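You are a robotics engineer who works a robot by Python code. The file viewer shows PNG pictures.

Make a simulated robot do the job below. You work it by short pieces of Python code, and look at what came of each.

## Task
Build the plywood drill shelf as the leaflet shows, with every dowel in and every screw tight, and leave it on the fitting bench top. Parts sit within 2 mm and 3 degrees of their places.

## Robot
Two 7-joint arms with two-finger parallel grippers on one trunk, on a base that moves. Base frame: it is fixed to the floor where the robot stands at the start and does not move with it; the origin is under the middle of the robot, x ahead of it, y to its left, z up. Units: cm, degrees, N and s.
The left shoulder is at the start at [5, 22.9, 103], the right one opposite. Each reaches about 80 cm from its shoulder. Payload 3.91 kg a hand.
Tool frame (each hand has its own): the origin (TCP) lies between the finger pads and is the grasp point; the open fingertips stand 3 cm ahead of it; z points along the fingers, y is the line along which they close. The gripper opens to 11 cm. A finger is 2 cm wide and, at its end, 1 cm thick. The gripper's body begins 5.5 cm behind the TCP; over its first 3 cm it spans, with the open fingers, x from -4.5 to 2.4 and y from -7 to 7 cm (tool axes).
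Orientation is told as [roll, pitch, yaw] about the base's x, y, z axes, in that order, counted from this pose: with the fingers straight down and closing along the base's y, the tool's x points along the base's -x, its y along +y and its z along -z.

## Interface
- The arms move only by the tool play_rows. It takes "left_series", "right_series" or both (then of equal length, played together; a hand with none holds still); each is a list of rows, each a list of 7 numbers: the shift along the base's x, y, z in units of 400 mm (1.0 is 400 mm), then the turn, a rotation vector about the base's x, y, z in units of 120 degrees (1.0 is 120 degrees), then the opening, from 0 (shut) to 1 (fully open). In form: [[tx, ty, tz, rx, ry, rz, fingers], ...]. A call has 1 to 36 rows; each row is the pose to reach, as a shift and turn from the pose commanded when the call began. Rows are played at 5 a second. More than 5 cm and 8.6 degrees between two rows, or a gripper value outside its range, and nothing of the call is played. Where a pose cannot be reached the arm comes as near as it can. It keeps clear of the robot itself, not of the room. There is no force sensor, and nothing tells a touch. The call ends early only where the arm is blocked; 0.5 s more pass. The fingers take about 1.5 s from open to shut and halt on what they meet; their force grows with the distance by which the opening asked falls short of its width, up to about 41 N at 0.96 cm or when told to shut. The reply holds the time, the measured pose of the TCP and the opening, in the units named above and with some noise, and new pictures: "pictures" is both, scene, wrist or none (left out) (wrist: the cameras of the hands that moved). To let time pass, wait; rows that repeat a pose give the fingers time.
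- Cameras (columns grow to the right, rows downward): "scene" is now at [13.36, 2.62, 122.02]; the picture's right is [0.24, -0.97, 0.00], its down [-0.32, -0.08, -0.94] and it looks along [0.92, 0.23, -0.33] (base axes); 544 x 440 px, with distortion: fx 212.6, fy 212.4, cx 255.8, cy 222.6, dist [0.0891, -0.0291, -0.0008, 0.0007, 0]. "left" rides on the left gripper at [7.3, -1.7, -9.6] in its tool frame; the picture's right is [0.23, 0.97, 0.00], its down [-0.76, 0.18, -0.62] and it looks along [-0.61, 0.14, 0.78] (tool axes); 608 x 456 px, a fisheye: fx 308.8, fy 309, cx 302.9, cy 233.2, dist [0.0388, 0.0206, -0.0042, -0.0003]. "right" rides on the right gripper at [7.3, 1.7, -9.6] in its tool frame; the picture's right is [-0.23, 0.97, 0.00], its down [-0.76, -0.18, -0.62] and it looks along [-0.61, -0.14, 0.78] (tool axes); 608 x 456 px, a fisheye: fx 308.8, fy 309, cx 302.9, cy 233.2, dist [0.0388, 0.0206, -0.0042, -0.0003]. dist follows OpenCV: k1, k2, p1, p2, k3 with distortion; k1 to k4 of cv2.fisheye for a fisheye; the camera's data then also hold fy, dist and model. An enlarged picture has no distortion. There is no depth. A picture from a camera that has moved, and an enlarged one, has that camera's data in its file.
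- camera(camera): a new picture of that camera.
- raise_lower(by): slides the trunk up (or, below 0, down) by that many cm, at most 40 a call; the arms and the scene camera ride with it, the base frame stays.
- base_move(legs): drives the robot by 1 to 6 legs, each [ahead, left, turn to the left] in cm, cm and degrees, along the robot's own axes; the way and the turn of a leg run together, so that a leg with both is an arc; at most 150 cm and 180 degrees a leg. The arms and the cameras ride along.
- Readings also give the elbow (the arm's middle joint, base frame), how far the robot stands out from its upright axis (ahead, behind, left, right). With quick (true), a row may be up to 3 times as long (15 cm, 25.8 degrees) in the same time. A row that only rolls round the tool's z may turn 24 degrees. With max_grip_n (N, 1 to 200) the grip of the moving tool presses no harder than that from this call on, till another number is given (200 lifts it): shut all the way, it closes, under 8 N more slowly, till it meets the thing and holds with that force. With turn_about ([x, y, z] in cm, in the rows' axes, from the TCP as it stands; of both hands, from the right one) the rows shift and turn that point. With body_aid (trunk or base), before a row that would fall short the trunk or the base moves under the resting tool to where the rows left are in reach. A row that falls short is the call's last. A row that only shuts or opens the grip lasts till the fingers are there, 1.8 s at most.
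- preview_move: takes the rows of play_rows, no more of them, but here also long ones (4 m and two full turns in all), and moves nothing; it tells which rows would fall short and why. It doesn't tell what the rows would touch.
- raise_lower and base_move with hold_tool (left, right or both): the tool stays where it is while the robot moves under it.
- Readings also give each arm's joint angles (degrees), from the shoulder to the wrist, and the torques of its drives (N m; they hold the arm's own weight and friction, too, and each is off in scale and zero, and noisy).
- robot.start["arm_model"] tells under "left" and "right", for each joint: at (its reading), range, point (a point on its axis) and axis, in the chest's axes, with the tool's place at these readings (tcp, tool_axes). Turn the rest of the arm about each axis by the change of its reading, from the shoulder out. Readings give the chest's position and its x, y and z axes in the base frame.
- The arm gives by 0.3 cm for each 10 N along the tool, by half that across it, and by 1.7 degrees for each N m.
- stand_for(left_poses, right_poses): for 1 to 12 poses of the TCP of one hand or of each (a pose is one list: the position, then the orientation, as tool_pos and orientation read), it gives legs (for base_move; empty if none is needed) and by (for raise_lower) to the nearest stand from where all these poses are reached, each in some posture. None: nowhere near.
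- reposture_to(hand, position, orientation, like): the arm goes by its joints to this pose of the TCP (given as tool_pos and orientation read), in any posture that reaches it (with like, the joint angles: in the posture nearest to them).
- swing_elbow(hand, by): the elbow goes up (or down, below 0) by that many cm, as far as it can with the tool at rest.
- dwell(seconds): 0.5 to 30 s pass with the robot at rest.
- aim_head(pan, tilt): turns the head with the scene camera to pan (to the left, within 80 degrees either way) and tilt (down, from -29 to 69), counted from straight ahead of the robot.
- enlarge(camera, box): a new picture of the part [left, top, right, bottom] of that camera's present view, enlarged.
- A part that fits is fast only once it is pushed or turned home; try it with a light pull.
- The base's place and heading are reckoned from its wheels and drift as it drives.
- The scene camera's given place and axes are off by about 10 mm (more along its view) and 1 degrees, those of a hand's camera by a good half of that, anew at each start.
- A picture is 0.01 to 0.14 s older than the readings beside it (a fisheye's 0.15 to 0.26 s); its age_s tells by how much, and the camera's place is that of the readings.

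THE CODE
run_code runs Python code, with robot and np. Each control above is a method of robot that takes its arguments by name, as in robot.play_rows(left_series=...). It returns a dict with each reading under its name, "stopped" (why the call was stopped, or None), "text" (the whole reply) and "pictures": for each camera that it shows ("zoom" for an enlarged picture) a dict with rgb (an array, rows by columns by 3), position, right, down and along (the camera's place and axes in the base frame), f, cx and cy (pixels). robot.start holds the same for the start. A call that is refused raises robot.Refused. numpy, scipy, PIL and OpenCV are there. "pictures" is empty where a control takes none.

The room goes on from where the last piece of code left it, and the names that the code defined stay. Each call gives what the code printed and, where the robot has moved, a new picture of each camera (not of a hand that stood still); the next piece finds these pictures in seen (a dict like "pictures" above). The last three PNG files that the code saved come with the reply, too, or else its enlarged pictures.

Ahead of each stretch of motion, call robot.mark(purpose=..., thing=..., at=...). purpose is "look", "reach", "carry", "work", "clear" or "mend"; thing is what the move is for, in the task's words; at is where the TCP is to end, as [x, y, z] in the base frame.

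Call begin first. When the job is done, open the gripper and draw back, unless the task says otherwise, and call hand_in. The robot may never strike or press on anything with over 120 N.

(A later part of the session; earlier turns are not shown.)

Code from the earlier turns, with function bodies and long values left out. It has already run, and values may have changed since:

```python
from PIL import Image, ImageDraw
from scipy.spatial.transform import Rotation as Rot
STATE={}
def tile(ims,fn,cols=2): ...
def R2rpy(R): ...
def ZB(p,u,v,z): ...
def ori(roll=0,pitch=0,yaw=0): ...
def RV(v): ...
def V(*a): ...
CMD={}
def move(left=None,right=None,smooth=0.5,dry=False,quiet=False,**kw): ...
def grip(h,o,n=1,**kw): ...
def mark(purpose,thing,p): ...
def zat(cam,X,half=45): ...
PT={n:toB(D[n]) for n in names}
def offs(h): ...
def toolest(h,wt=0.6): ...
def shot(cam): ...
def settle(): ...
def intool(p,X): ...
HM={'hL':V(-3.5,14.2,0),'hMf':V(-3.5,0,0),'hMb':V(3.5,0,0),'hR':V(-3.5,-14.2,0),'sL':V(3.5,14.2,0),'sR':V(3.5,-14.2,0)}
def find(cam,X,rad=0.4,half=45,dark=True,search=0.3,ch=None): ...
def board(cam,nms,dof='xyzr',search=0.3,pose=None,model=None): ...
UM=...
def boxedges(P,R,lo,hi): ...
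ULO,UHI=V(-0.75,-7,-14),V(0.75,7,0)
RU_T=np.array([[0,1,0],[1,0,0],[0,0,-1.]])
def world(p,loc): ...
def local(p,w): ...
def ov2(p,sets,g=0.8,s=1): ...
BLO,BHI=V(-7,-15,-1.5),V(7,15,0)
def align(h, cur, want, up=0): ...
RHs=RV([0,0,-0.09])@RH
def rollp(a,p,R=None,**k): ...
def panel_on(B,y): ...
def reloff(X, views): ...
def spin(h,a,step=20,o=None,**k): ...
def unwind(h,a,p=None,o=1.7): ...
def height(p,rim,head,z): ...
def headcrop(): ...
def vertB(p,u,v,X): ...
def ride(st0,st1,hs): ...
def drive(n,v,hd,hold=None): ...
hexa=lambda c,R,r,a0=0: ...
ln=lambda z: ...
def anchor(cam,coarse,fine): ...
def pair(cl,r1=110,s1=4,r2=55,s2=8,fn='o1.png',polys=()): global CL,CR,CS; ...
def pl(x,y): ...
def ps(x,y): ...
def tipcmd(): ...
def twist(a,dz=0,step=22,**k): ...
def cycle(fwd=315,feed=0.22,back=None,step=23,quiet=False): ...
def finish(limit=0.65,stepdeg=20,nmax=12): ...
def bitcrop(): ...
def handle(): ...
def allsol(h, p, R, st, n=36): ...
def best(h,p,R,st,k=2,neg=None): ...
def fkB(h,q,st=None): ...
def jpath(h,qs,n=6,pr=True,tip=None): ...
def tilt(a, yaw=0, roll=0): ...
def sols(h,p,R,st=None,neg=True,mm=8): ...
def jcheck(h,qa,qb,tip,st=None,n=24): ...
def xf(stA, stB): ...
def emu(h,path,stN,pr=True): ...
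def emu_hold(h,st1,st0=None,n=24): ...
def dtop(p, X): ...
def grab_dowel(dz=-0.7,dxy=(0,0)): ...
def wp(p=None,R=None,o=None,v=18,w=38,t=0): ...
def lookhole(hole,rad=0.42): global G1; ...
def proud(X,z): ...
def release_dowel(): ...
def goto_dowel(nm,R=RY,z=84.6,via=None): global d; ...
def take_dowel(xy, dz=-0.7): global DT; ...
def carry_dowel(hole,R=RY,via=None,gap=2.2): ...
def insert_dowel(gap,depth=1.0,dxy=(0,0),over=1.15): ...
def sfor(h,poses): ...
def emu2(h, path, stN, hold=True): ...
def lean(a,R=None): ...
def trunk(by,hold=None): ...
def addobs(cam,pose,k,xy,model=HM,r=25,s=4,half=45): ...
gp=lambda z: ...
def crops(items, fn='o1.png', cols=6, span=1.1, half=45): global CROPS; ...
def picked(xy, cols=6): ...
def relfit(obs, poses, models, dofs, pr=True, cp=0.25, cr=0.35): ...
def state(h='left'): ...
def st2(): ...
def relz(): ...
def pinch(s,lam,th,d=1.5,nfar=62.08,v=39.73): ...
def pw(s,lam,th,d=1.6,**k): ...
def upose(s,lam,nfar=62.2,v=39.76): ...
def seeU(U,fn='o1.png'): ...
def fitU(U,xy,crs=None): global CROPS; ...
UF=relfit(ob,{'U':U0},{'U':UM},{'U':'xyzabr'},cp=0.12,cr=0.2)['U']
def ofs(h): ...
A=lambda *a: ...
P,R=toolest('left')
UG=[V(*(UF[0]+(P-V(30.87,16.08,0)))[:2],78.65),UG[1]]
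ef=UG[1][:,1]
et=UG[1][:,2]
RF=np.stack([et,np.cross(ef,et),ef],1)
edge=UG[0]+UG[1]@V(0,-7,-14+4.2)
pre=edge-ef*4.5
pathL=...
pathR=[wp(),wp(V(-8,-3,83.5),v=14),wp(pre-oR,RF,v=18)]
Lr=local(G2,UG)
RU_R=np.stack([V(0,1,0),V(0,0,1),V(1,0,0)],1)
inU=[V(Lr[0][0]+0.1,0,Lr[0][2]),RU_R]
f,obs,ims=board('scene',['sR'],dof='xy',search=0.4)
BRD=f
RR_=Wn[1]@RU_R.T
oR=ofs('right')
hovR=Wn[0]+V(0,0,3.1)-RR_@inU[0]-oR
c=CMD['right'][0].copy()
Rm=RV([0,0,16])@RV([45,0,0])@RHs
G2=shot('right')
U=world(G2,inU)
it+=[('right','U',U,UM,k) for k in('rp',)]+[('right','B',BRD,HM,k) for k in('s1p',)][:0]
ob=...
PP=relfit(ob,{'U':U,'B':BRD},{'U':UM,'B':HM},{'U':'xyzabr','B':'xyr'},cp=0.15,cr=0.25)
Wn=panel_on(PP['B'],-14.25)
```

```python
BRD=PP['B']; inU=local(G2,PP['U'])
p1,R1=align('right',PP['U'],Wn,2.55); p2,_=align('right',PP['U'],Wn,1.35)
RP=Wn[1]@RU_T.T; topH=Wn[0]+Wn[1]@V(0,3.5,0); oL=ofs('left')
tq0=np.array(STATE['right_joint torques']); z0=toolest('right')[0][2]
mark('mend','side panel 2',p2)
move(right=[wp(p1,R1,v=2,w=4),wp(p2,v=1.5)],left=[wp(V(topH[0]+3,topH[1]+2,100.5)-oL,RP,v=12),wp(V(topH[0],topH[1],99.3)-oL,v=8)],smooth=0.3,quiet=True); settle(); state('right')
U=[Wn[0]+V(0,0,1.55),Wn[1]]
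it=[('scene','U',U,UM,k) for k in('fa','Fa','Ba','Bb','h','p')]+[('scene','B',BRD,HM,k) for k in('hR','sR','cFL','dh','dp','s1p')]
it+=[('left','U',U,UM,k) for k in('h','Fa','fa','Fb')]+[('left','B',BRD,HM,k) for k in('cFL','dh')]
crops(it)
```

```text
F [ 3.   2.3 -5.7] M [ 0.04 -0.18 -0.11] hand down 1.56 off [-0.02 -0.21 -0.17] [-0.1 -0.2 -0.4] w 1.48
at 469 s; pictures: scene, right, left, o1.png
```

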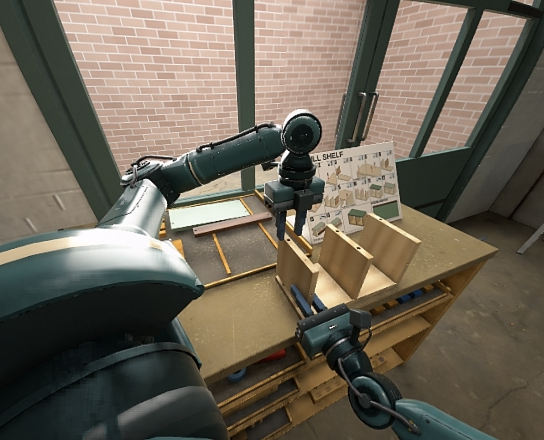

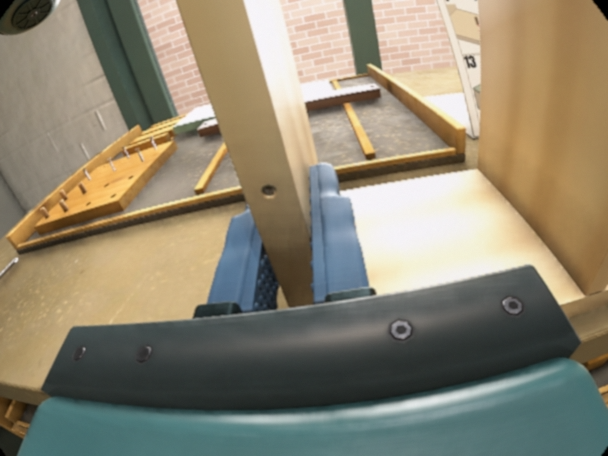

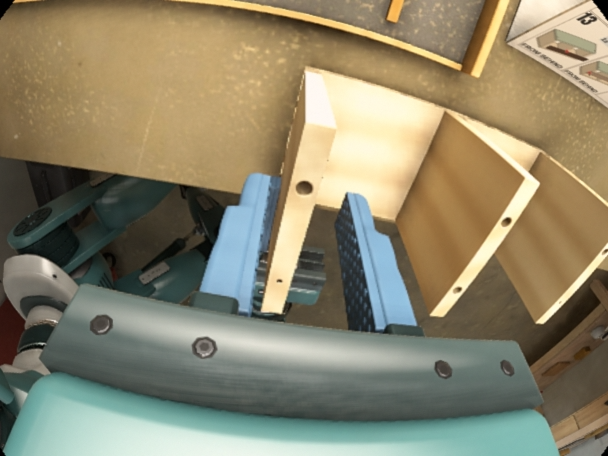

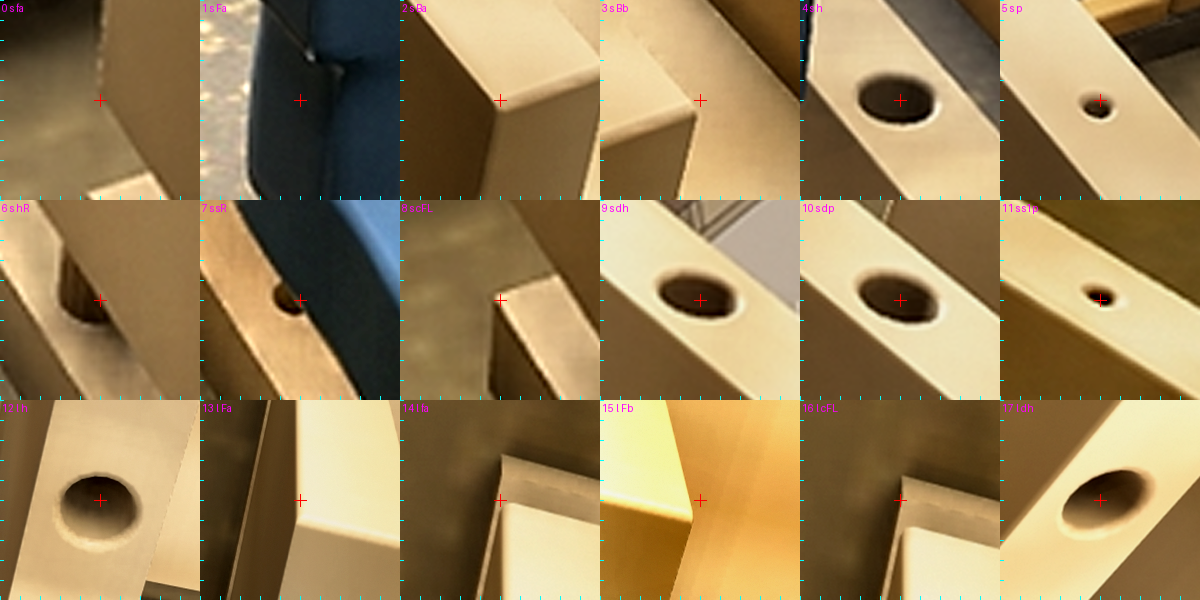

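```python
ob=picked({0:(100,97),2:(496,108),3:(697,112),4:(897,99),5:(1097,106),8:(493,294),9:(697,296),10:(898,298),11:(1100,296),12:(98,512),13:(296,522),14:(503,501),15:(694,520),16:(901,498),17:(1105,503)})
PP=relfit(ob,{'U':U,'B':BRD},{'U':UM,'B':HM},{'U':'xyzabr','B':'xyr'},cp=0.15,cr=0.25)
Wn=panel_on(PP['B'],-14.25)
for y in(3.5,-3.5): print('hole minus dowel top',PP['U'][0]+PP['U'][1]@V(0,y,-14)-(Wn[0]+Wn[1]@V(0,y,-12)))
print(Rot.from_matrix(PP['U'][1]@Wn[1].T).as_rotvec(degrees=True)); G1=shot('left'); print('in left',local(G1,PP['U'])[0],offs('left'))
```

```text
U [ 8.18  6.72 94.95] [  0.35  -0.2  -90.55]
B [ 8.21 -7.57 79.41] [  0.     0.   179.62]
{'left': array([-0.06, -0.05,  0.09,  0.02, -0.32,  0.18]), 'scene': array([ 0.06,  0.05,  0.08,  0.01, -0.04, -0.03])}
[('sfa', (-0.2, -0.2)), ('sBa', (0.0, 0.2)), ('sBb', (-0.0, -0.3)), ('sh', (0.1, 0.3)), ('sp', (0.0, 0.1)), ('scFL', (0.1, 0.1)), ('sdh', (0.0, -0.1)), ('sdp', (-0.1, -0.2)), ('ss1p', (0.0, 0.1)), ('lh', (-0.2, 0.4)), ('lFa', (0.0, -0.4)), ('lfa', (0.0, 0.2)), ('lFb', (0.2, -0.2)), ('lcFL', (0.0, -0.1)), ('ldh', (-0.1, -0.0))]
hole minus dowel top [-0.04 -0.02 -0.44]
hole minus dowel top [-0.04 -0.   -0.49]
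[-0.21 -0.35 -0.17]
in left [-3.63 -0.07  4.34] (array([ 0.02, -0.19, -0.37]), array([ 0.24,  0.03, -0.14]), array([ 0.12, -0.13, -0.31]), array([ 0.3 , -0.  , -0.06]))
at 469 s; pictures: none, as the robot has not moved
```

```python
BRD=PP['B']; cL=CMD['left'][0].copy()
move(left=[wp(cL+V(-0.1,0.05,-9.3),v=10)],smooth=0.4,quiet=True); settle()
tqL=np.array(STATE['left_joint torques']); tqR=np.array(STATE['right_joint torques']); zL=toolest('left')[0][2]; zR=toolest('right')[0][2]
mark('work','side panel 2',CMD['left'][0]-V(0,0,2.1))
cL=CMD['left'][0].copy(); cR=CMD['right'][0].copy()
move(left=[wp(cL-V(0,0,0.9),v=2.5),wp(cL-V(0,0,0.54+1.54+2.15),v=2.5)],right=[wp(),wp(cR-V(0,0,1.7))],smooth=0.2,quiet=True); settle(); st2()
U=panel_on(BRD,-14.25)
it=[('scene','U',U,UM,k) for k in('fa','Ba','Bb','p')]+[('scene','B',BRD,HM,k) for k in('cFL','dh','dp','s1p')]
it+=[('left','U',U,UM,k) for k in('fa','Fb')]+[('left','B',BRD,HM,k) for k in('cFL','dh')]
crops(it); Image.fromarray(zat('scene',U[0]+U[1]@V(-0.75,3,-14),25)['rgb']).save('o2.png')
```

```text
left F [ -4.5  -3.8 -43.1] M [-0.24 -0.12  0.05] down 1.94 off [ 0.22 -0.3   1.89] [-1.1 -0.1  0.1] w 3.39
right F [-2.8  3.2  1.6] M [-0.11 -0.23 -0.22] down 1.42 off [ 0.04 -0.17  0.11] [-0.   0.3 -0.4] w 1.48
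at 474 s; pictures: scene, right, left, o1.png, o2.png
```

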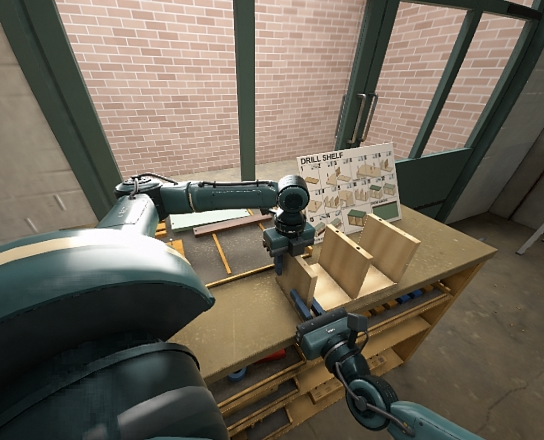

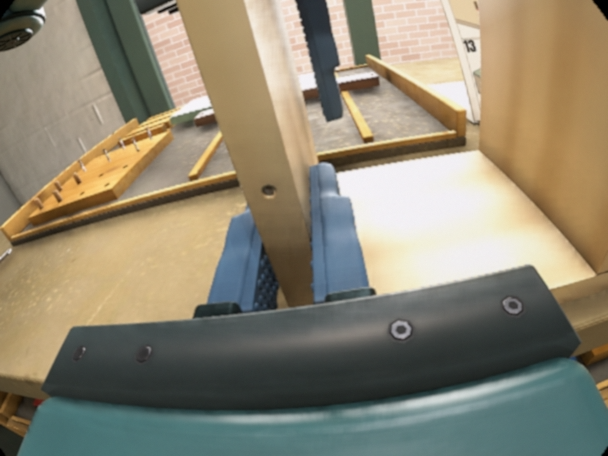

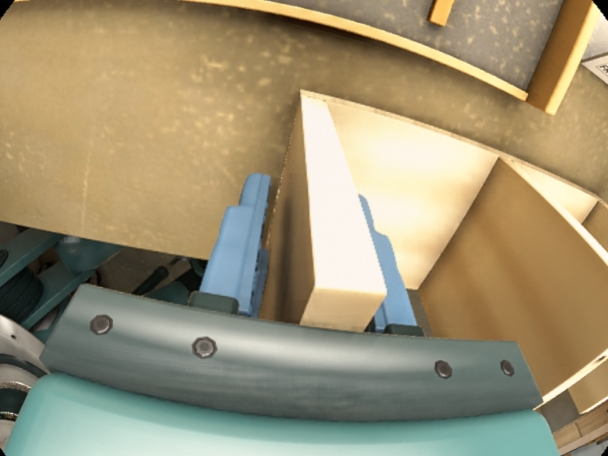

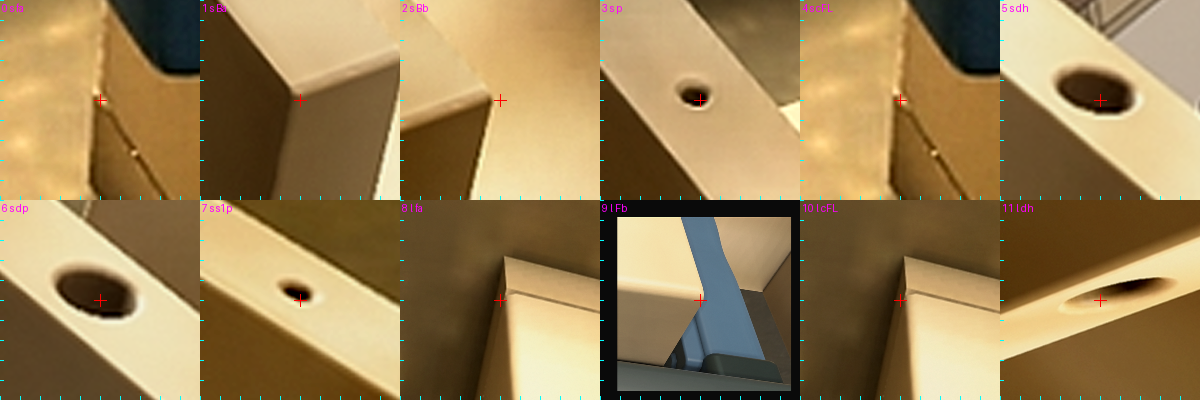

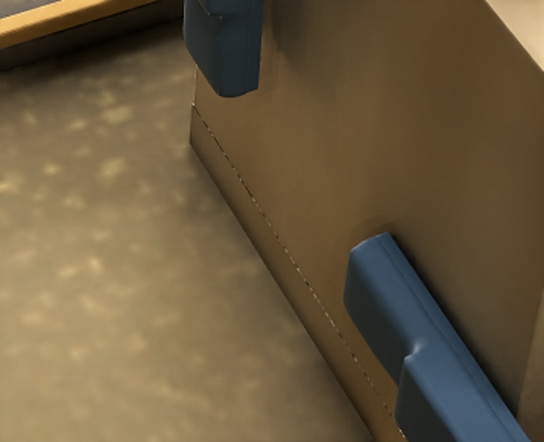

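```python
mark('clear','side panel 2',V(14,9,99))
cL=CMD['left'][0].copy(); cR=CMD['right'][0].copy()
move(left=[wp(cL+V(0,0,2.6),v=5)],right=[wp(cR+V(0,0,0.15))],smooth=0.2,quiet=True)
move(left=[wp(cL+V(0,0,4.5),v=8),wp(cL+V(0,0,12.5),v=16),wp(V(26,22,99),v=22)],right=[wp(o=4.5),wp(V(-4.2,cR[1]-0.5,84),RHs,v=16),wp(V(-4,BRD[0][1]+0.2,83.8),v=16)],quiet=True); settle()
oR=ofs('right'); U=panel_on(BRD,0)
crops([('right','B',BRD,HM,k) for k in('cBL','cBR')]+[('right','U',U,UM,k) for k in('ba','bb')]+[('scene','B',BRD,HM,k) for k in('dh','dp')],'o2.png')
U2_=panel_on(BRD,-14.25); tile([zat('right',U2_[0]+U2_[1]@V(0,-7,-14),25),zat('scene',U2_[0]+U2_[1]@V(0,-7,-14),18)],'o1.png'); print(oR)
```

```text
[ 0.08 -0.1  -0.17]
at 480 s; pictures: scene, right, left, o2.png, o1.png
```

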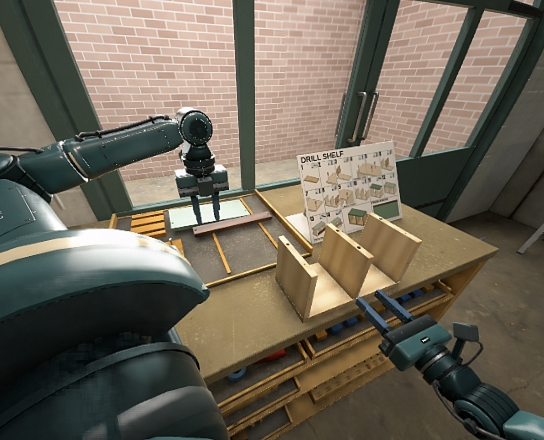

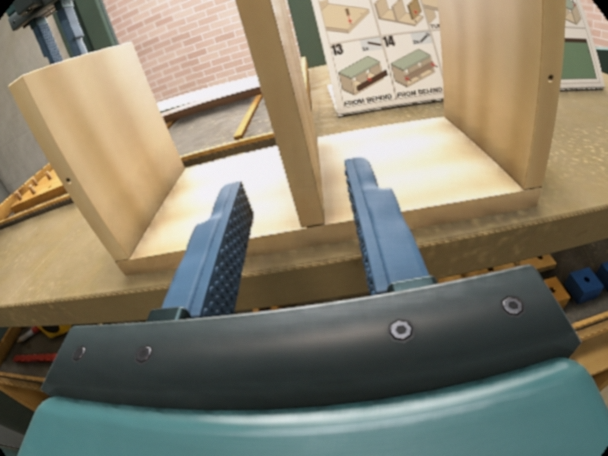

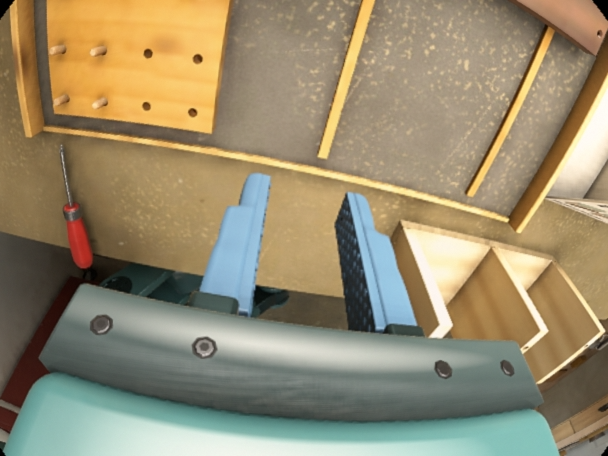

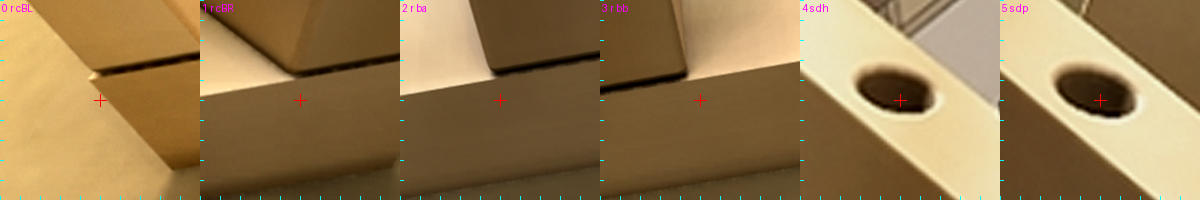

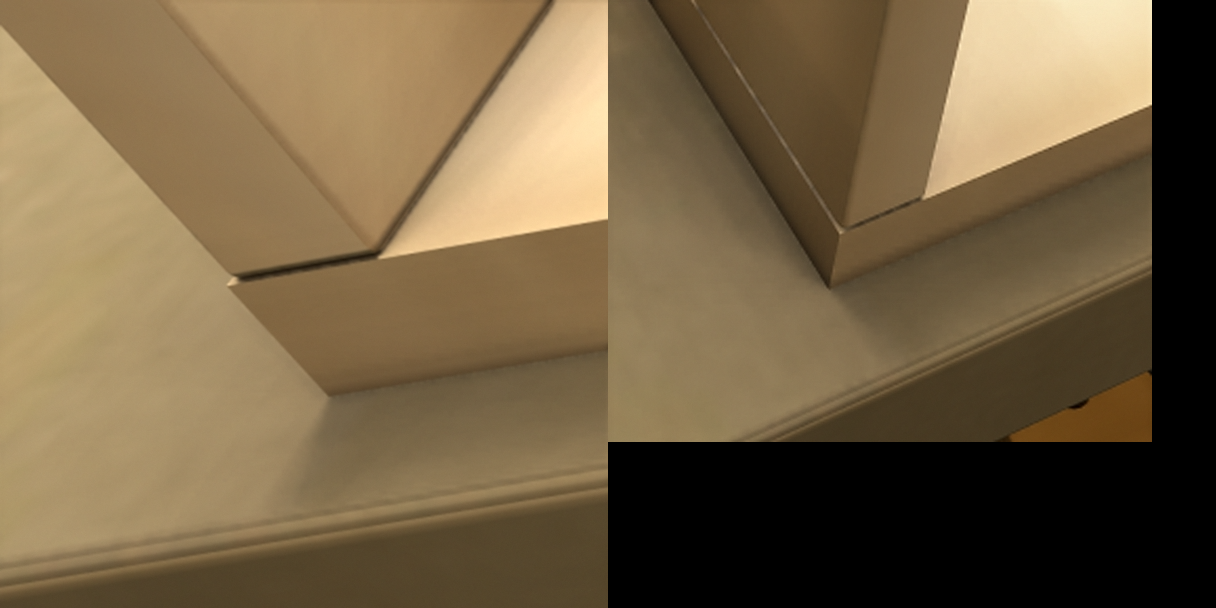

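```python
gD=BRD[0]+BRD[1]@V(1.72,0,4.1); mark('reach','divider',gD)
move(right=[wp(V(0,gD[1],83.7)-oR,RHs,v=14),wp(gD-oR,v=10)],quiet=True); grip('right',0,max_grip_n=200,quiet=True); settle()
G2=shot('right'); inR=local(G2,BRD); print(inR[0],STATE['right_width']); c=CMD['right'][0].copy(); n_=c[0]
def rl(a,v,z,**k): return rollp(a,V(n_,v,z),w=32,**k)
pathR=[rl(0,c[1],86,v=8),rl(-20,-6,90.7),rl(-50,-3.5,95.7),rl(-90,0,97.3),rl(-125,3,98.4),rl(-160,5,95),rl(-178,5.5,90.2),rl(-180,5.5,88.9,v=5) if 0 else wp(V(n_,5.5,88.9),RV([-179.99,0,0])@RHs,v=5)]
RS_=RV([-10,0,0])@tilt(6); hovT=V(53.5,30.5,88.5)
pathL=[wp(),wp(V(34,26,97),tilt(3),o=6),wp(V(46,29,93),RV([-7,0,0])@tilt(6)),wp(hovT,RS_)]+[wp()]*4
move(left=pathL,right=pathR,dry=True)
```

```text
[-4.14 -0.04  1.55] 1.5
Traceback (most recent call last):
  File "code182", line 5, in <module>
    pathR=[rl(0,c[1],86,v=8),rl(-20,-6,90.7),rl(-50,-3.5,95.7),rl(-90,0,97.3),rl(-125,3,98.4),rl(-160,5,95),rl(-178,5.5,90.2),rl(-180,5.5,88.9,v=5) if 0 else wp(V(n_,5.5,88.9),RV([-179.99,0,0])@RHs,v=5)]
           ~~^^^^^^^^^^^^^^^
TypeError: rl() got multiple values for argument 'v'
at 483 s; pictures: scene, right
```

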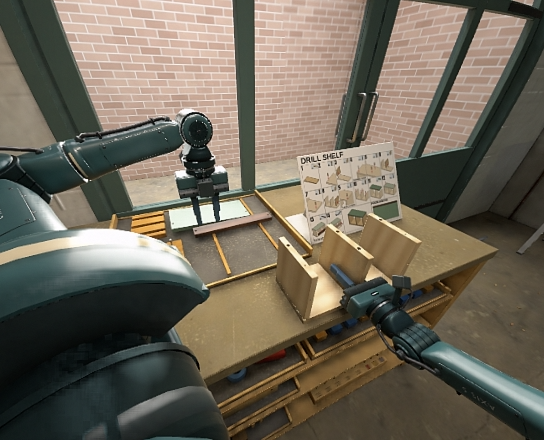

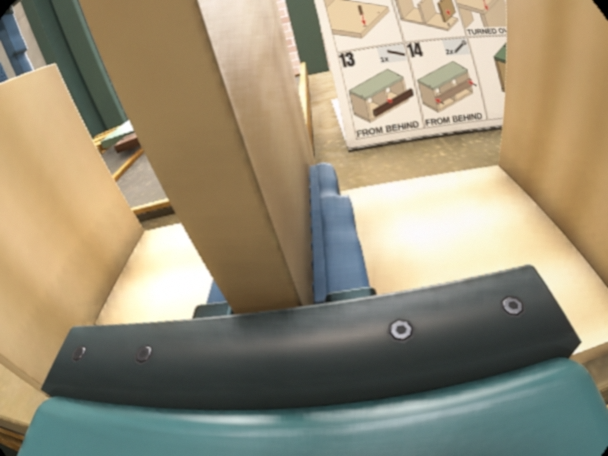

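```python
def rl(a,y,z,**k): return rollp(a,V(n_,y,z),w=32,**k)
pathR=[rl(0,c[1],86,v=8),rl(-20,-6,90.7),rl(-50,-3.5,95.7),rl(-90,0,97.3),rl(-125,3,98.4),rl(-160,5,95),rl(-178,5.5,90.2),rl(-179.99,5.5,88.9,v=5)]
RS_=RV([-10,0,0])@tilt(6); hovT=V(53.5,30.5,88.5)
pathL=[wp(),wp(V(34,26,97),tilt(3),o=6),wp(V(46,29,93),RV([-7,0,0])@tilt(6)),wp(hovT,RS_)]+[wp()]*4
r=move(left=pathL,right=pathR,dry=True); print(STATE['right_joint angles'],STATE['left_joint angles'])
```

```text
34 rows: every row is in reach
[74.4, -8.8, -122.8, 52.9, -101.3, -34.3, 14.1] [74.2, 104.9, -61.6, 112.1, 99.0, -100.6, -97.2]
at 483 s; pictures: scene
```

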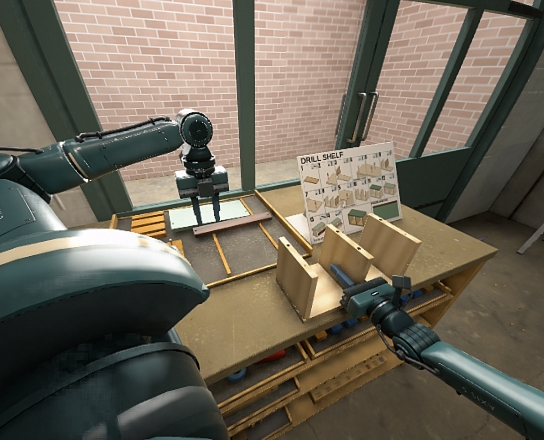

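```python
mark('carry','shelf, turned over',V(n_,5.5,87.8))
move(left=pathL,right=pathR); settle()
G2=shot('right'); B_=world(G2,inR); print(B_[0],Rot.from_matrix(B_[1]).as_euler('xyz',degrees=True))
G3=zat('scene',V(8,5,88),110)
ov2(G3,[(boxedges(*B_,BLO,BHI),'cyan')]+[(boxedges(*panel_on(B_,y),ULO,UHI),'red') for y in(14.25,0,-14.25)],s=2).save('o1.png')
```

```text
left cmd [53.5 30.5 88.5] [  10.1    5.9 -179. ] | off [ 0.1  -0.2  -0.32] [ 0.23 -0.18 -0.45] [ 0.19 -0.01  0.12] [0.35 0.02 0.17] | w 6.03 
   q [72.0, 90.6, -79.1, 40.8, 102.1, -76.0, -156.3] tq [4.16, 4.57, 3.94, -0.2, 0.09, 0.21, 0.06] elbow [ 24.  44. 109.]
right cmd [ 6.41  5.5  88.9 ] [ 90.1 -90.  -90. ] | off [ 0.13  0.04 -0.08] [ 0.08 -0.19 -0.07] [ 0.37  0.07 -0.18] [ 0.49 -0.01 -0.21] | w 1.5 
   q [42.2, -1.4, -75.8, 85.7, -164.9, 8.0, -154.3] tq [15.8, -6.53, 9.26, 9.55, -0.08, -2.82, 0.09] elbow [-42.   5.  86.]
[ 8.03  5.37 92.99] [ 179.71   -0.24 -179.88]
at 493 s; pictures: scene, right, left, o1.png
```

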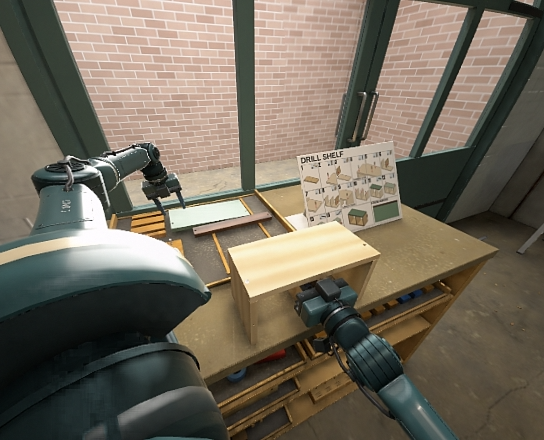

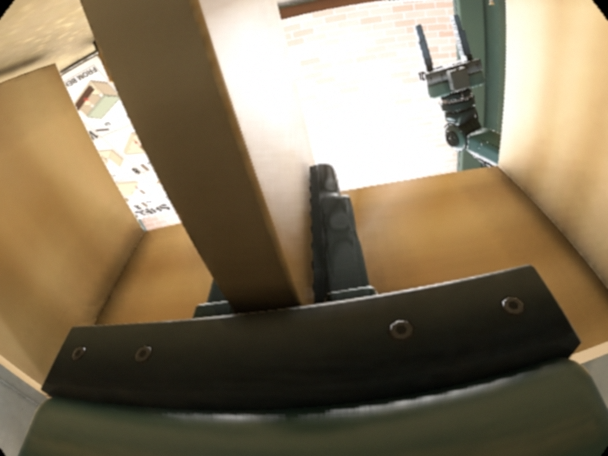

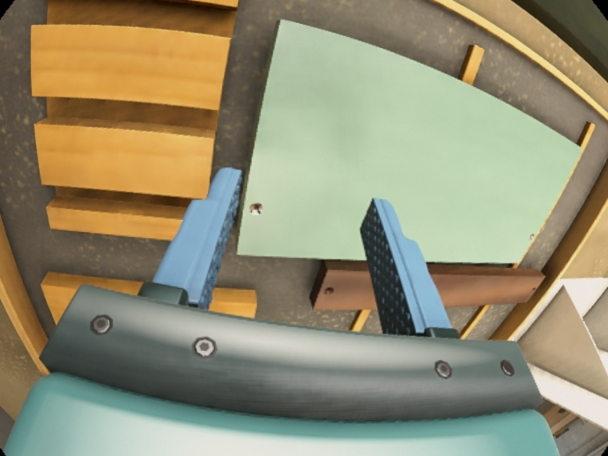

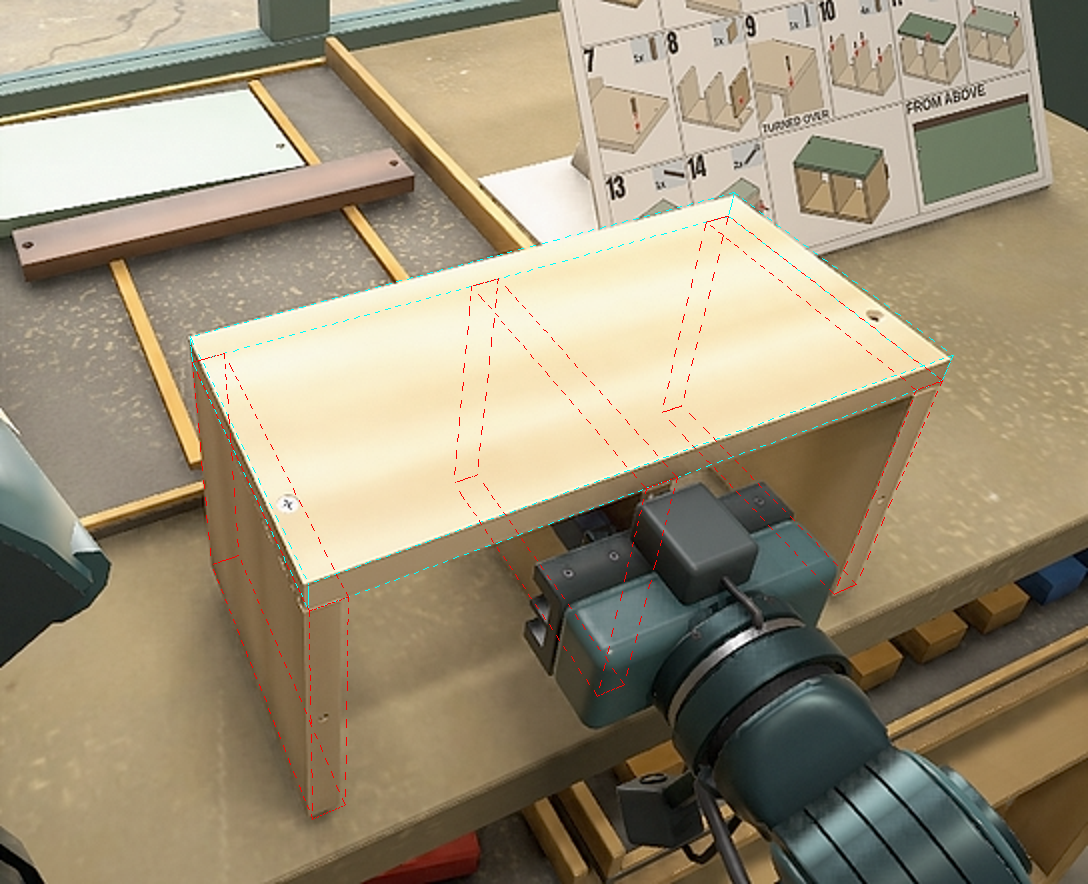

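```python
tq0=np.array(STATE['right_joint torques']); z0=toolest('right')[0][2]
move(right=[wp(CMD['right'][0]+V(0,-0.3,-0.7),v=3),wp(CMD['right'][0]+V(0,-0.3,-1.2),v=1.5)],smooth=0.2); settle(); state('right')
B_=world(shot('right'),inR); print(B_[0]); BF=[V(B_[0][0],B_[0][1],91.9),RV([0,0,0.1])@RV([180,0,0])@RV([0,0,180])]
HM.update({'uL':V(3.5,14.25,-1.5),'uR':V(3.5,-14.25,-1.5),'uFL':V(-7,15,-1.5),'uFR':V(-7,-15,-1.5),'uBL':V(7,15,-1.5),'uBR':V(7,-15,-1.5)})
U=panel_on(BF,-14.25)
it=[('scene','B',BF,HM,k) for k in('uL','uR','uFL','uFR','uBL','uBR')]+[('scene','U',U,UM,k) for k in('ba','bb','rp','Ba','Bb')]+[('right','U',U,UM,'rp')]
TM={'sL':V(-3.5,14.25,0),'sR':V(-3.5,-14.25,0),'FL':V(7,15,0),'BL':V(-7,15,0),'FR':V(7,-15,0),'BR':V(-7,-15,0)}
TOP=[V(54.7,17.3,81.06),RV([2.7,0,0])]
it+=[('left','T',TOP,TM,k) for k in('sL','sR','FL','BL','FR')]+[('scene','T',TOP,TM,'sR')]
crops(it)
```

```text
right cmd [ 6.41  5.2  87.7 ] [ 90.1 -90.  -90. ] | off [0.05 0.01 0.25] [-0.02 -0.27  0.26] [ 0.04 -0.32 -0.12] [ 0.1  -0.39 -0.11] | w 1.5 
   q [42.0, -1.4, -76.2, 83.9, -165.0, 5.8, -154.5] tq [12.79, -4.68, 6.2, 5.66, 0.13, -1.37, 0.17] elbow [-43.   5.  87.]
F [ 2.6  0.3 -9.1] M [ 0.11  0.11 -0.12] hand down 0.89 off [ 0.01 -0.13  0.26] [ 0.  -0.3 -0.1] w 1.5
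[ 7.95  5.02 92.1 ]
at 494 s; pictures: scene, right, o1.png
```

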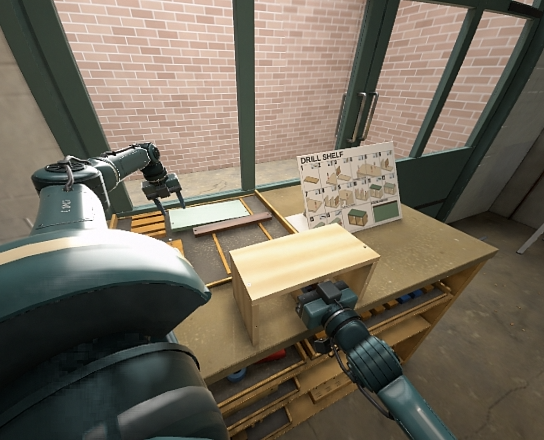

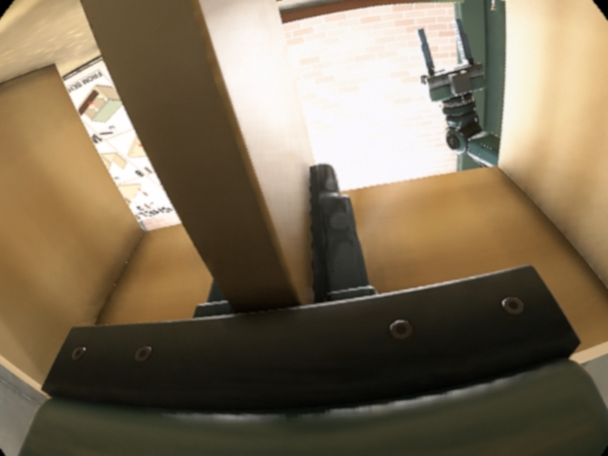

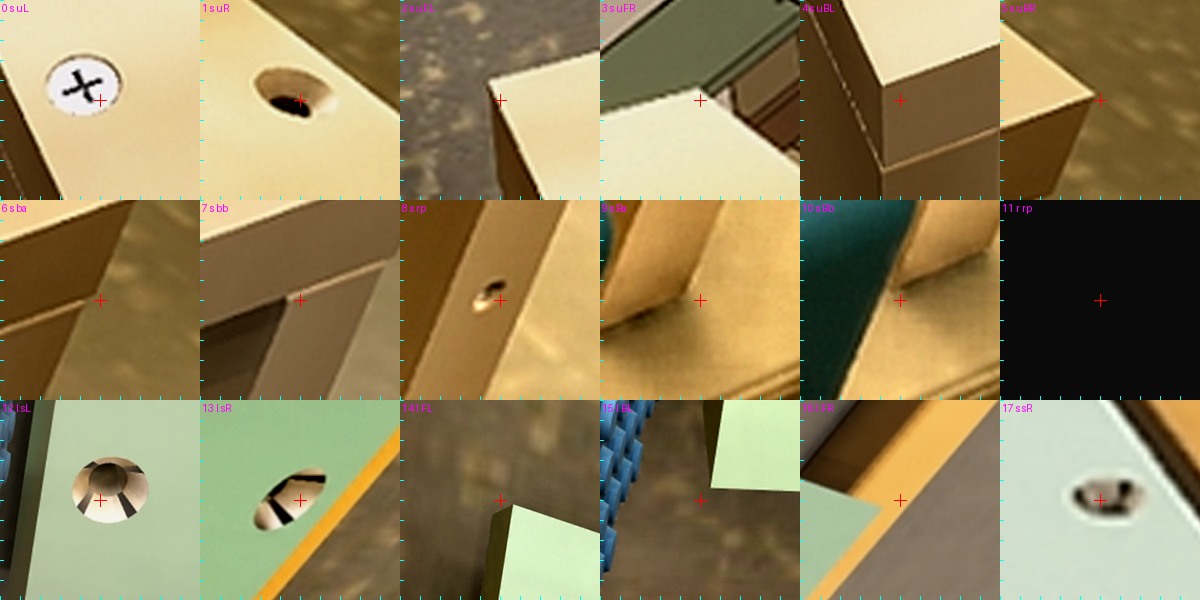

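```python
ob=picked({0:(84,86),1:(293,92),2:(488,81),3:(698,88),4:(883,86),5:(1095,96),12:(110,490),13:(290,499),14:(513,505),15:(711,488),16:(882,508),17:(1108,497)})
PP=relfit(ob,{'B':BF,'T':TOP},{'B':HM,'T':TM},{'B':'xyr','T':'xyzar'},cp=0.06,cr=0.08); BF=PP['B']; TOP=PP['T']
for k in('FL','BL','FR','BR'): print(k,TOP[0]+TOP[1]@TM[k])
G1=shot('left')
print('rack end',ZB(G1,216,130,80.35),ZB(G1,232,39,80.35),'battens',ZB(G1,476,45,79.5),ZB(G1,590,124,79.5),ZB(G1,358,328,79.5),ZB(G1,470,335,79.5),'block',ZB(G1,256,291,80.15))
for k,(u,v) in dict(railL=(329,290),railR=(535,288)).items(): print(k,ZB(G1,u,v,81.0))
```

```text
B [ 7.98  5.12 91.9 ] [180.     0.   179.75]
T [54.67 17.17 80.86] [ 2.62 -0.   -0.21]
{'left': array([-0.  , -0.01,  0.  , -0.01,  0.02,  0.  ]), 'scene': array([ 0.  ,  0.01,  0.06, -0.04, -0.09,  0.03])}
[('suL', (0.0, -0.1)), ('suR', (0.1, 0.1)), ('suFL', (0.1, 0.2)), ('suFR', (-0.0, 0.2)), ('suBL', (-0.1, -0.1)), ('suBR', (-0.2, -0.2)), ('lsL', (0.1, 0.1)), ('lsR', (-0.2, -0.0)), ('lFL', (-0.0, 0.0)), ('lBL', (-0.0, -0.0)), ('lFR', (0.1, -0.0)), ('ssR', (0.0, -0.0))]
FL [61.72 32.13 81.54]
BL [47.72 32.18 81.54]
FR [61.61  2.16 80.17]
BR [47.61  2.21 80.17]
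rack end [55.27 34.34 80.35] [60.3  34.25 80.35] battens [64.51 19.21 79.5 ] [64.18  1.59 79.5 ] [37.58 18.93 79.5 ] [34.34 -0.06 79.5 ] block [43.1  30.17 80.15]
railL [44.31 24.59 81.  ]
railR [44.35 -4.03 81.  ]
at 494 s; pictures: none, as the robot has not moved
```

```python
oL=ofs('left')
def ss(vl,zr):
    pr=RS_@V(-1,3,3); pl_=RS_@V(0,-3,3); return V(54.7-pl_[0],vl-pl_[1],zr-pr[2])-oL
mark('work','top, slid onto both battens',ss(26.85,81.05))
tq0=np.array(STATE['left_joint torques']); z0=toolest('left')[0][2]
move(left=[wp(ss(32.55,83.0),v=8),wp(ss(32.5,80.72),v=3)],smooth=0.3,quiet=True); settle(); state()
G1=shot('left'); G3=zat('scene',V(55,17,80),45); tile([G1,G3],'o1.png')
```

```text
F [-2.3  1.8  0.8] M [-0.4  -0.23 -0.  ] hand down 4.72 off [-0.09 -0.18 -0.25] [ 0.2 -0.1  0.1] w 6.03
at 497 s; pictures: scene, left, o1.png
```

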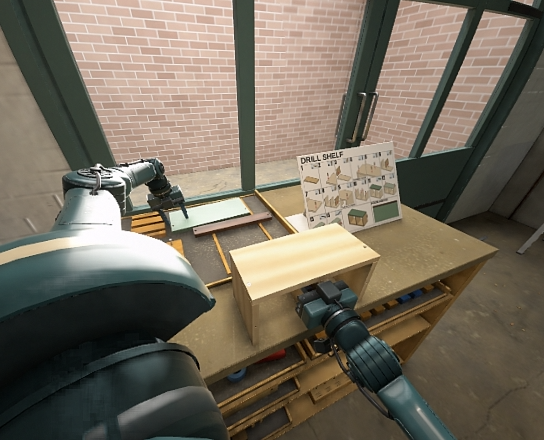

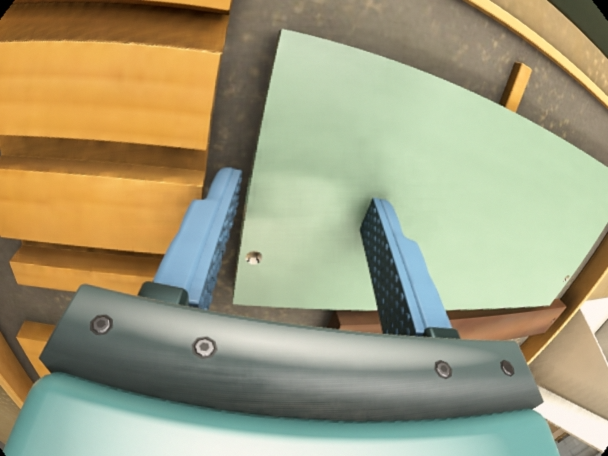

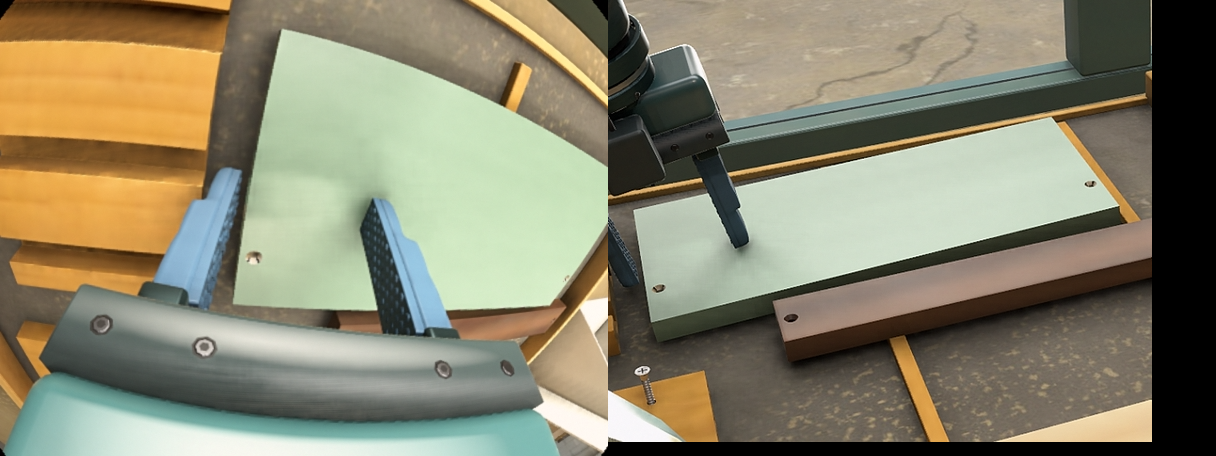

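```python
T1_=[V(54.67,17.17,80.98),RV([-1.5,0,-0.2])]
obs=[]
for cam,k in(('scene','sR'),('scene','sL'),('left','sL')):
    p,a,b,im=find(cam,T1_[0]+T1_[1]@TM[k],0.42,search=0.5,ch=1); obs.append((p,cam,'T',k,a,b))
crops([('scene','T',T1_,TM,k) for k in('sR','sL','FR','BR')]+[('left','T',T1_,TM,k) for k in('sL','sR')])
Image.fromarray(zat('scene',V(50,2,80),15)['rgb']).save('o2.png')
```

```text
at 497 s; pictures: o1.png, o2.png
```

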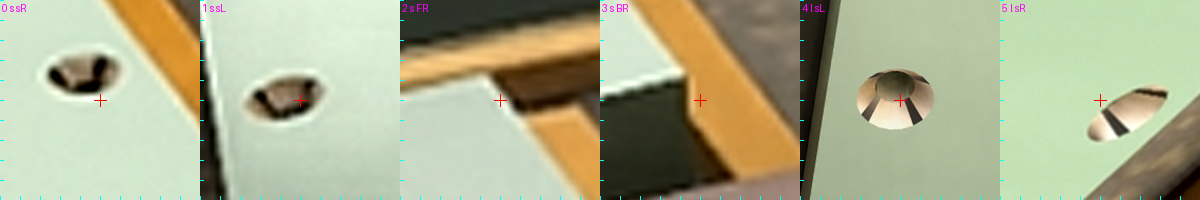

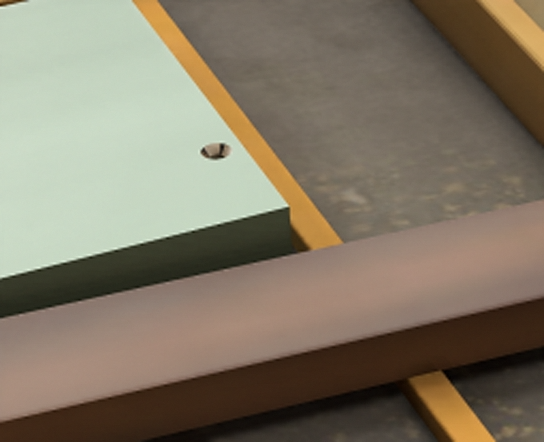

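```python
move(left=[wp(ss(29.5,80.75),v=3.5),wp(ss(26.85,80.95),v=3.5),wp(ss(27.2,81.6),v=3)],smooth=0.3,quiet=True); state()
def hook(ne,a,v=14.5,zl=79.9,zt=80.93):
    R=tilt(a); s=(zt-zl)/np.cos(np.radians(a)); return V(ne,v,zt)+R@V(1,0,s-3)
hk=hook(62.3,53); print(hk,hk-19*tilt(53)[:,2])
path=[wp(ss(27,84.5)-V(1,0,0),v=10),wp(hk+V(-3,2,5.0)-oL,tilt(47),o=11,v=14,w=40),wp(hk+V(0,0,2.6)-oL,tilt(53),v=8)]
move(left=path,dry=True); mark('reach','top',hk)
move(left=path); settle()
TOP=[V(54.67,11.87,80.93),RV([0,0,-0.2])]
crops([('left','T',TOP,TM,k) for k in('FL','FR','sL','sR')]+[('scene','T',TOP,TM,k) for k in('sL','sR')],'o2.png')
ov2(shot('left'),[(boxedges(*TOP,BLO,BHI),'red')]).save('o1.png')
```

```text
F [-0.6 -1.6  4.8] M [ 0.45 -0.01  0.11] hand down 3.99 off [ 0.14 -0.12 -0.4 ] [ 0.2 -0.   0.1] w 6.03
[61.87 14.5  82.5 ] [46.7  14.5  93.94]
13 rows: every row is in reach
left cmd [61.86 14.71 85.5 ] [ -0.  53. 180.] | off [ 0.04 -0.25 -0.42] [-0.01 -0.23 -0.41] [0.01 0.1  0.17] [-0.    0.3   0.08] | w 10.96 
   q [70.9, 66.0, -90.1, 33.4, 49.4, -41.2, -109.8] tq [10.32, 5.39, 2.62, -0.44, -0.53, 0.23, 0.07] elbow [ 23.  32. 104.]
at 503 s; pictures: scene, left, o2.png, o1.png
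```

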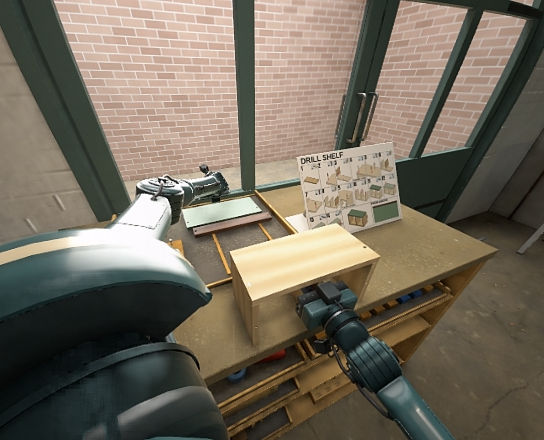

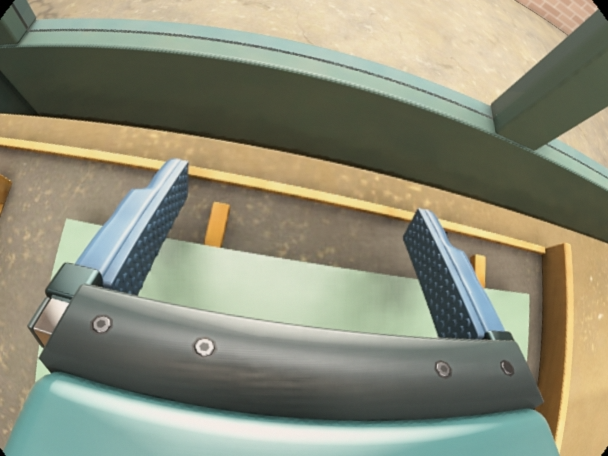

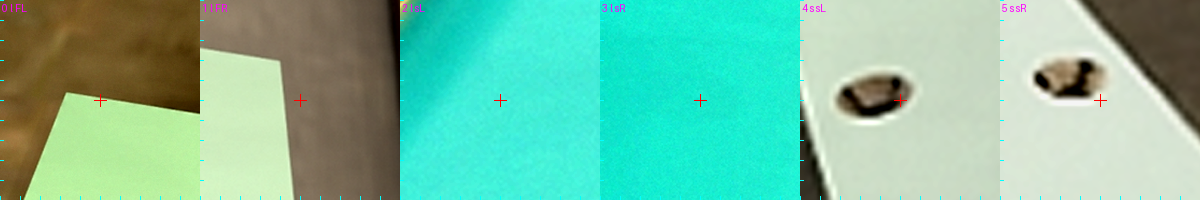

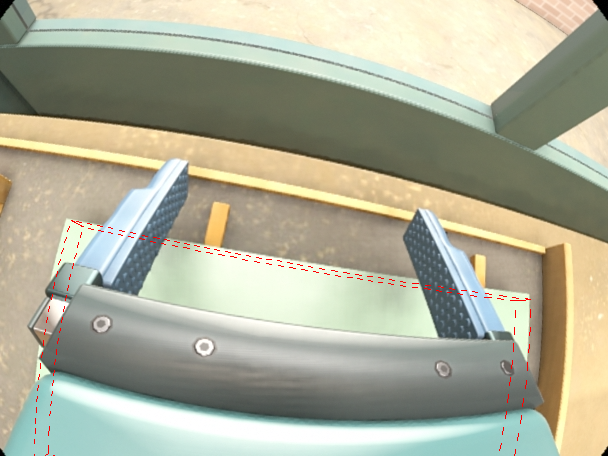

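```python
oL=ofs('left'); mark('work','top, drawn nearer',hook(40,28))
tq0=np.array(STATE['left_joint torques']); z0=toolest('left')[0][2]
path=[wp(hook(62.5,53)-oL,tilt(53),v=5),wp(hook(59.5,51,14)-oL,tilt(51),v=4),wp(hook(50,38,12.5)-oL,tilt(38),v=7),wp(hook(40,28,12.2)-oL,tilt(28),v=7)]
move(left=path,smooth=0.4); settle(); state()
TOP=[V(33,12.2,80.93),np.eye(3)]
tile([ov2(shot('left'),[(boxedges(*TOP,BLO,BHI),'red')]),ov2(zat('scene',V(30,12,80),70),[(boxedges(*TOP,BLO,BHI),'red')])],'o1.png')
```

```text
left cmd [40.   12.46 83.46] [  0.  28. 180.] | off [ 0.1  -0.14 -0.23] [ 0.16 -0.08 -0.23] [-0.08  0.13  0.2 ] [-0.18  0.1   0.09] | w 10.96 
   q [69.4, 83.8, -83.9, 89.0, 59.2, -72.4, -92.1] tq [6.81, 2.17, 4.13, 0.87, 0.2, -0.15, -0.1] elbow [ 24.  41. 107.]
F [-3.8 -2.5 -0.2] M [0.82 0.02 0.26] hand down 1.84 off [ 0.12 -0.11 -0.24] [-0.1  0.2  0.2] w 10.96
at 509 s; pictures: scene, right, left, o1.png
```

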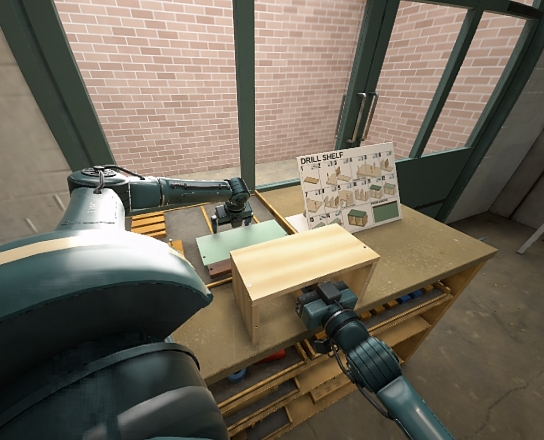

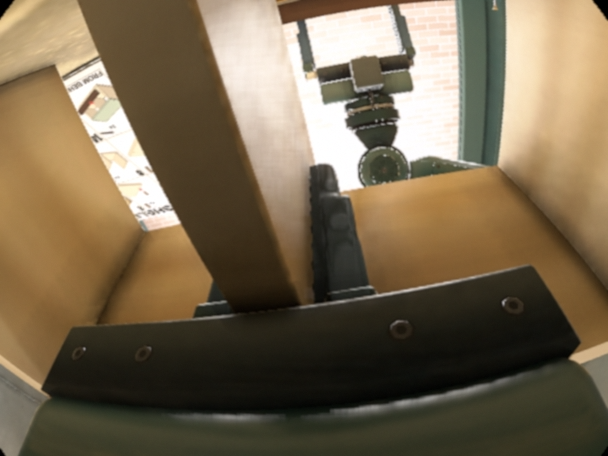

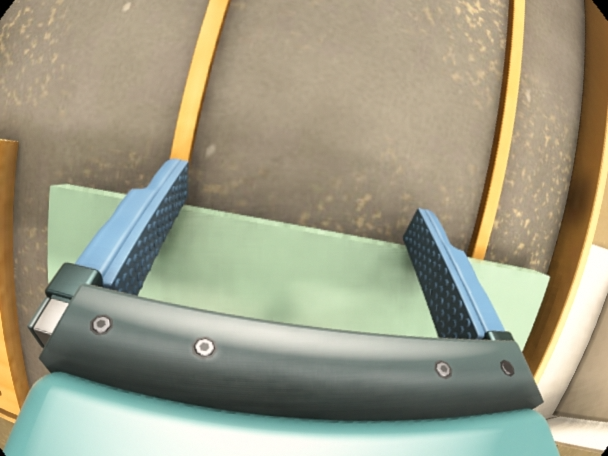

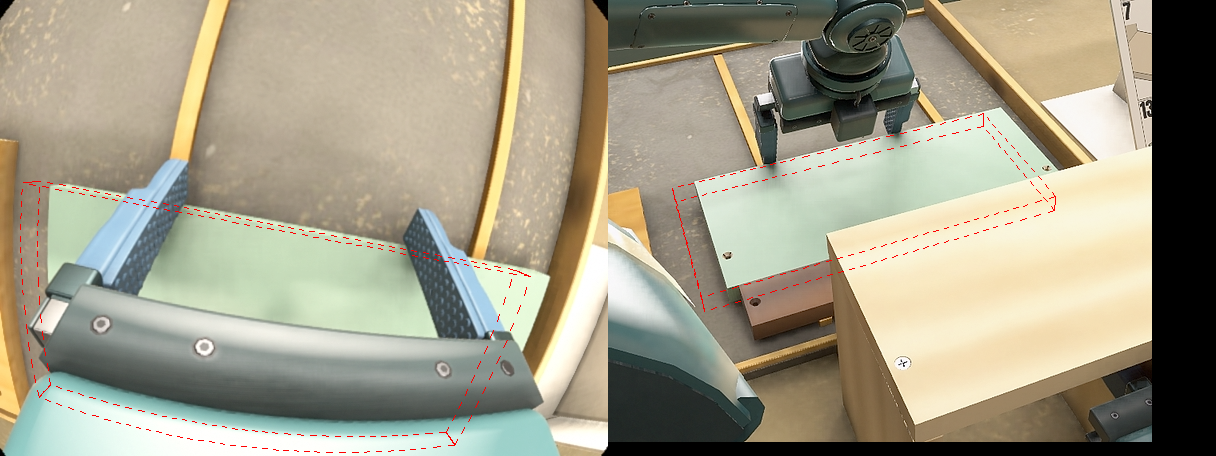

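```python
TOP=[V(33,10.0,80.93),np.eye(3)]
RQ=ori(0,0,-90)
def goto_screw(nm,via=(),R=RQ):
    global sd
    sd=PT[nm]; mark('reach','screw',V(sd[0],sd[1],84.2)); o=ofs('left')
    move(left=list(via)+[wp(V(sd[0],sd[1]-0.7,89)-o,R,o=2.2,v=22),wp(V(sd[0],sd[1],85.4)-o,v=8)]); settle()
    p,a,b,im=find('left',sd,0.39,dark=False,ch=2,search=0.3); X=ZB(p,a,b,sd[2]); t=intool(p,X); print('head',X,'in tool',t); return X,t,p,im
c=CMD['left'][0].copy()
Xs,ts_,p,im=goto_screw('s3',[wp(c+V(0.8,0,1),v=6),wp(c+V(1,1,4.5),tilt(24),v=14)]); im.resize((400,400)).save('o1.png')
```

```text
left cmd [40.09 33.13 85.64] [  0.   0. -90.] | off [-0.04 -0.17 -0.54] [ 0.07 -0.17 -0.38] [-0.22 -0.15  0.12] [-0.3  -0.1   0.08] | w 2.24 
   q [73.4, 110.5, -90.1, 85.9, 97.1, -74.5, -41.3] tq [-0.04, 3.28, 5.06, 0.01, -0.04, 0.01, 0.01] elbow [ 19.  54. 112.]
head [40.16 32.92 82.67] in tool [-0.03  0.06  2.52]
at 514 s; pictures: scene, right, left, o1.png
```

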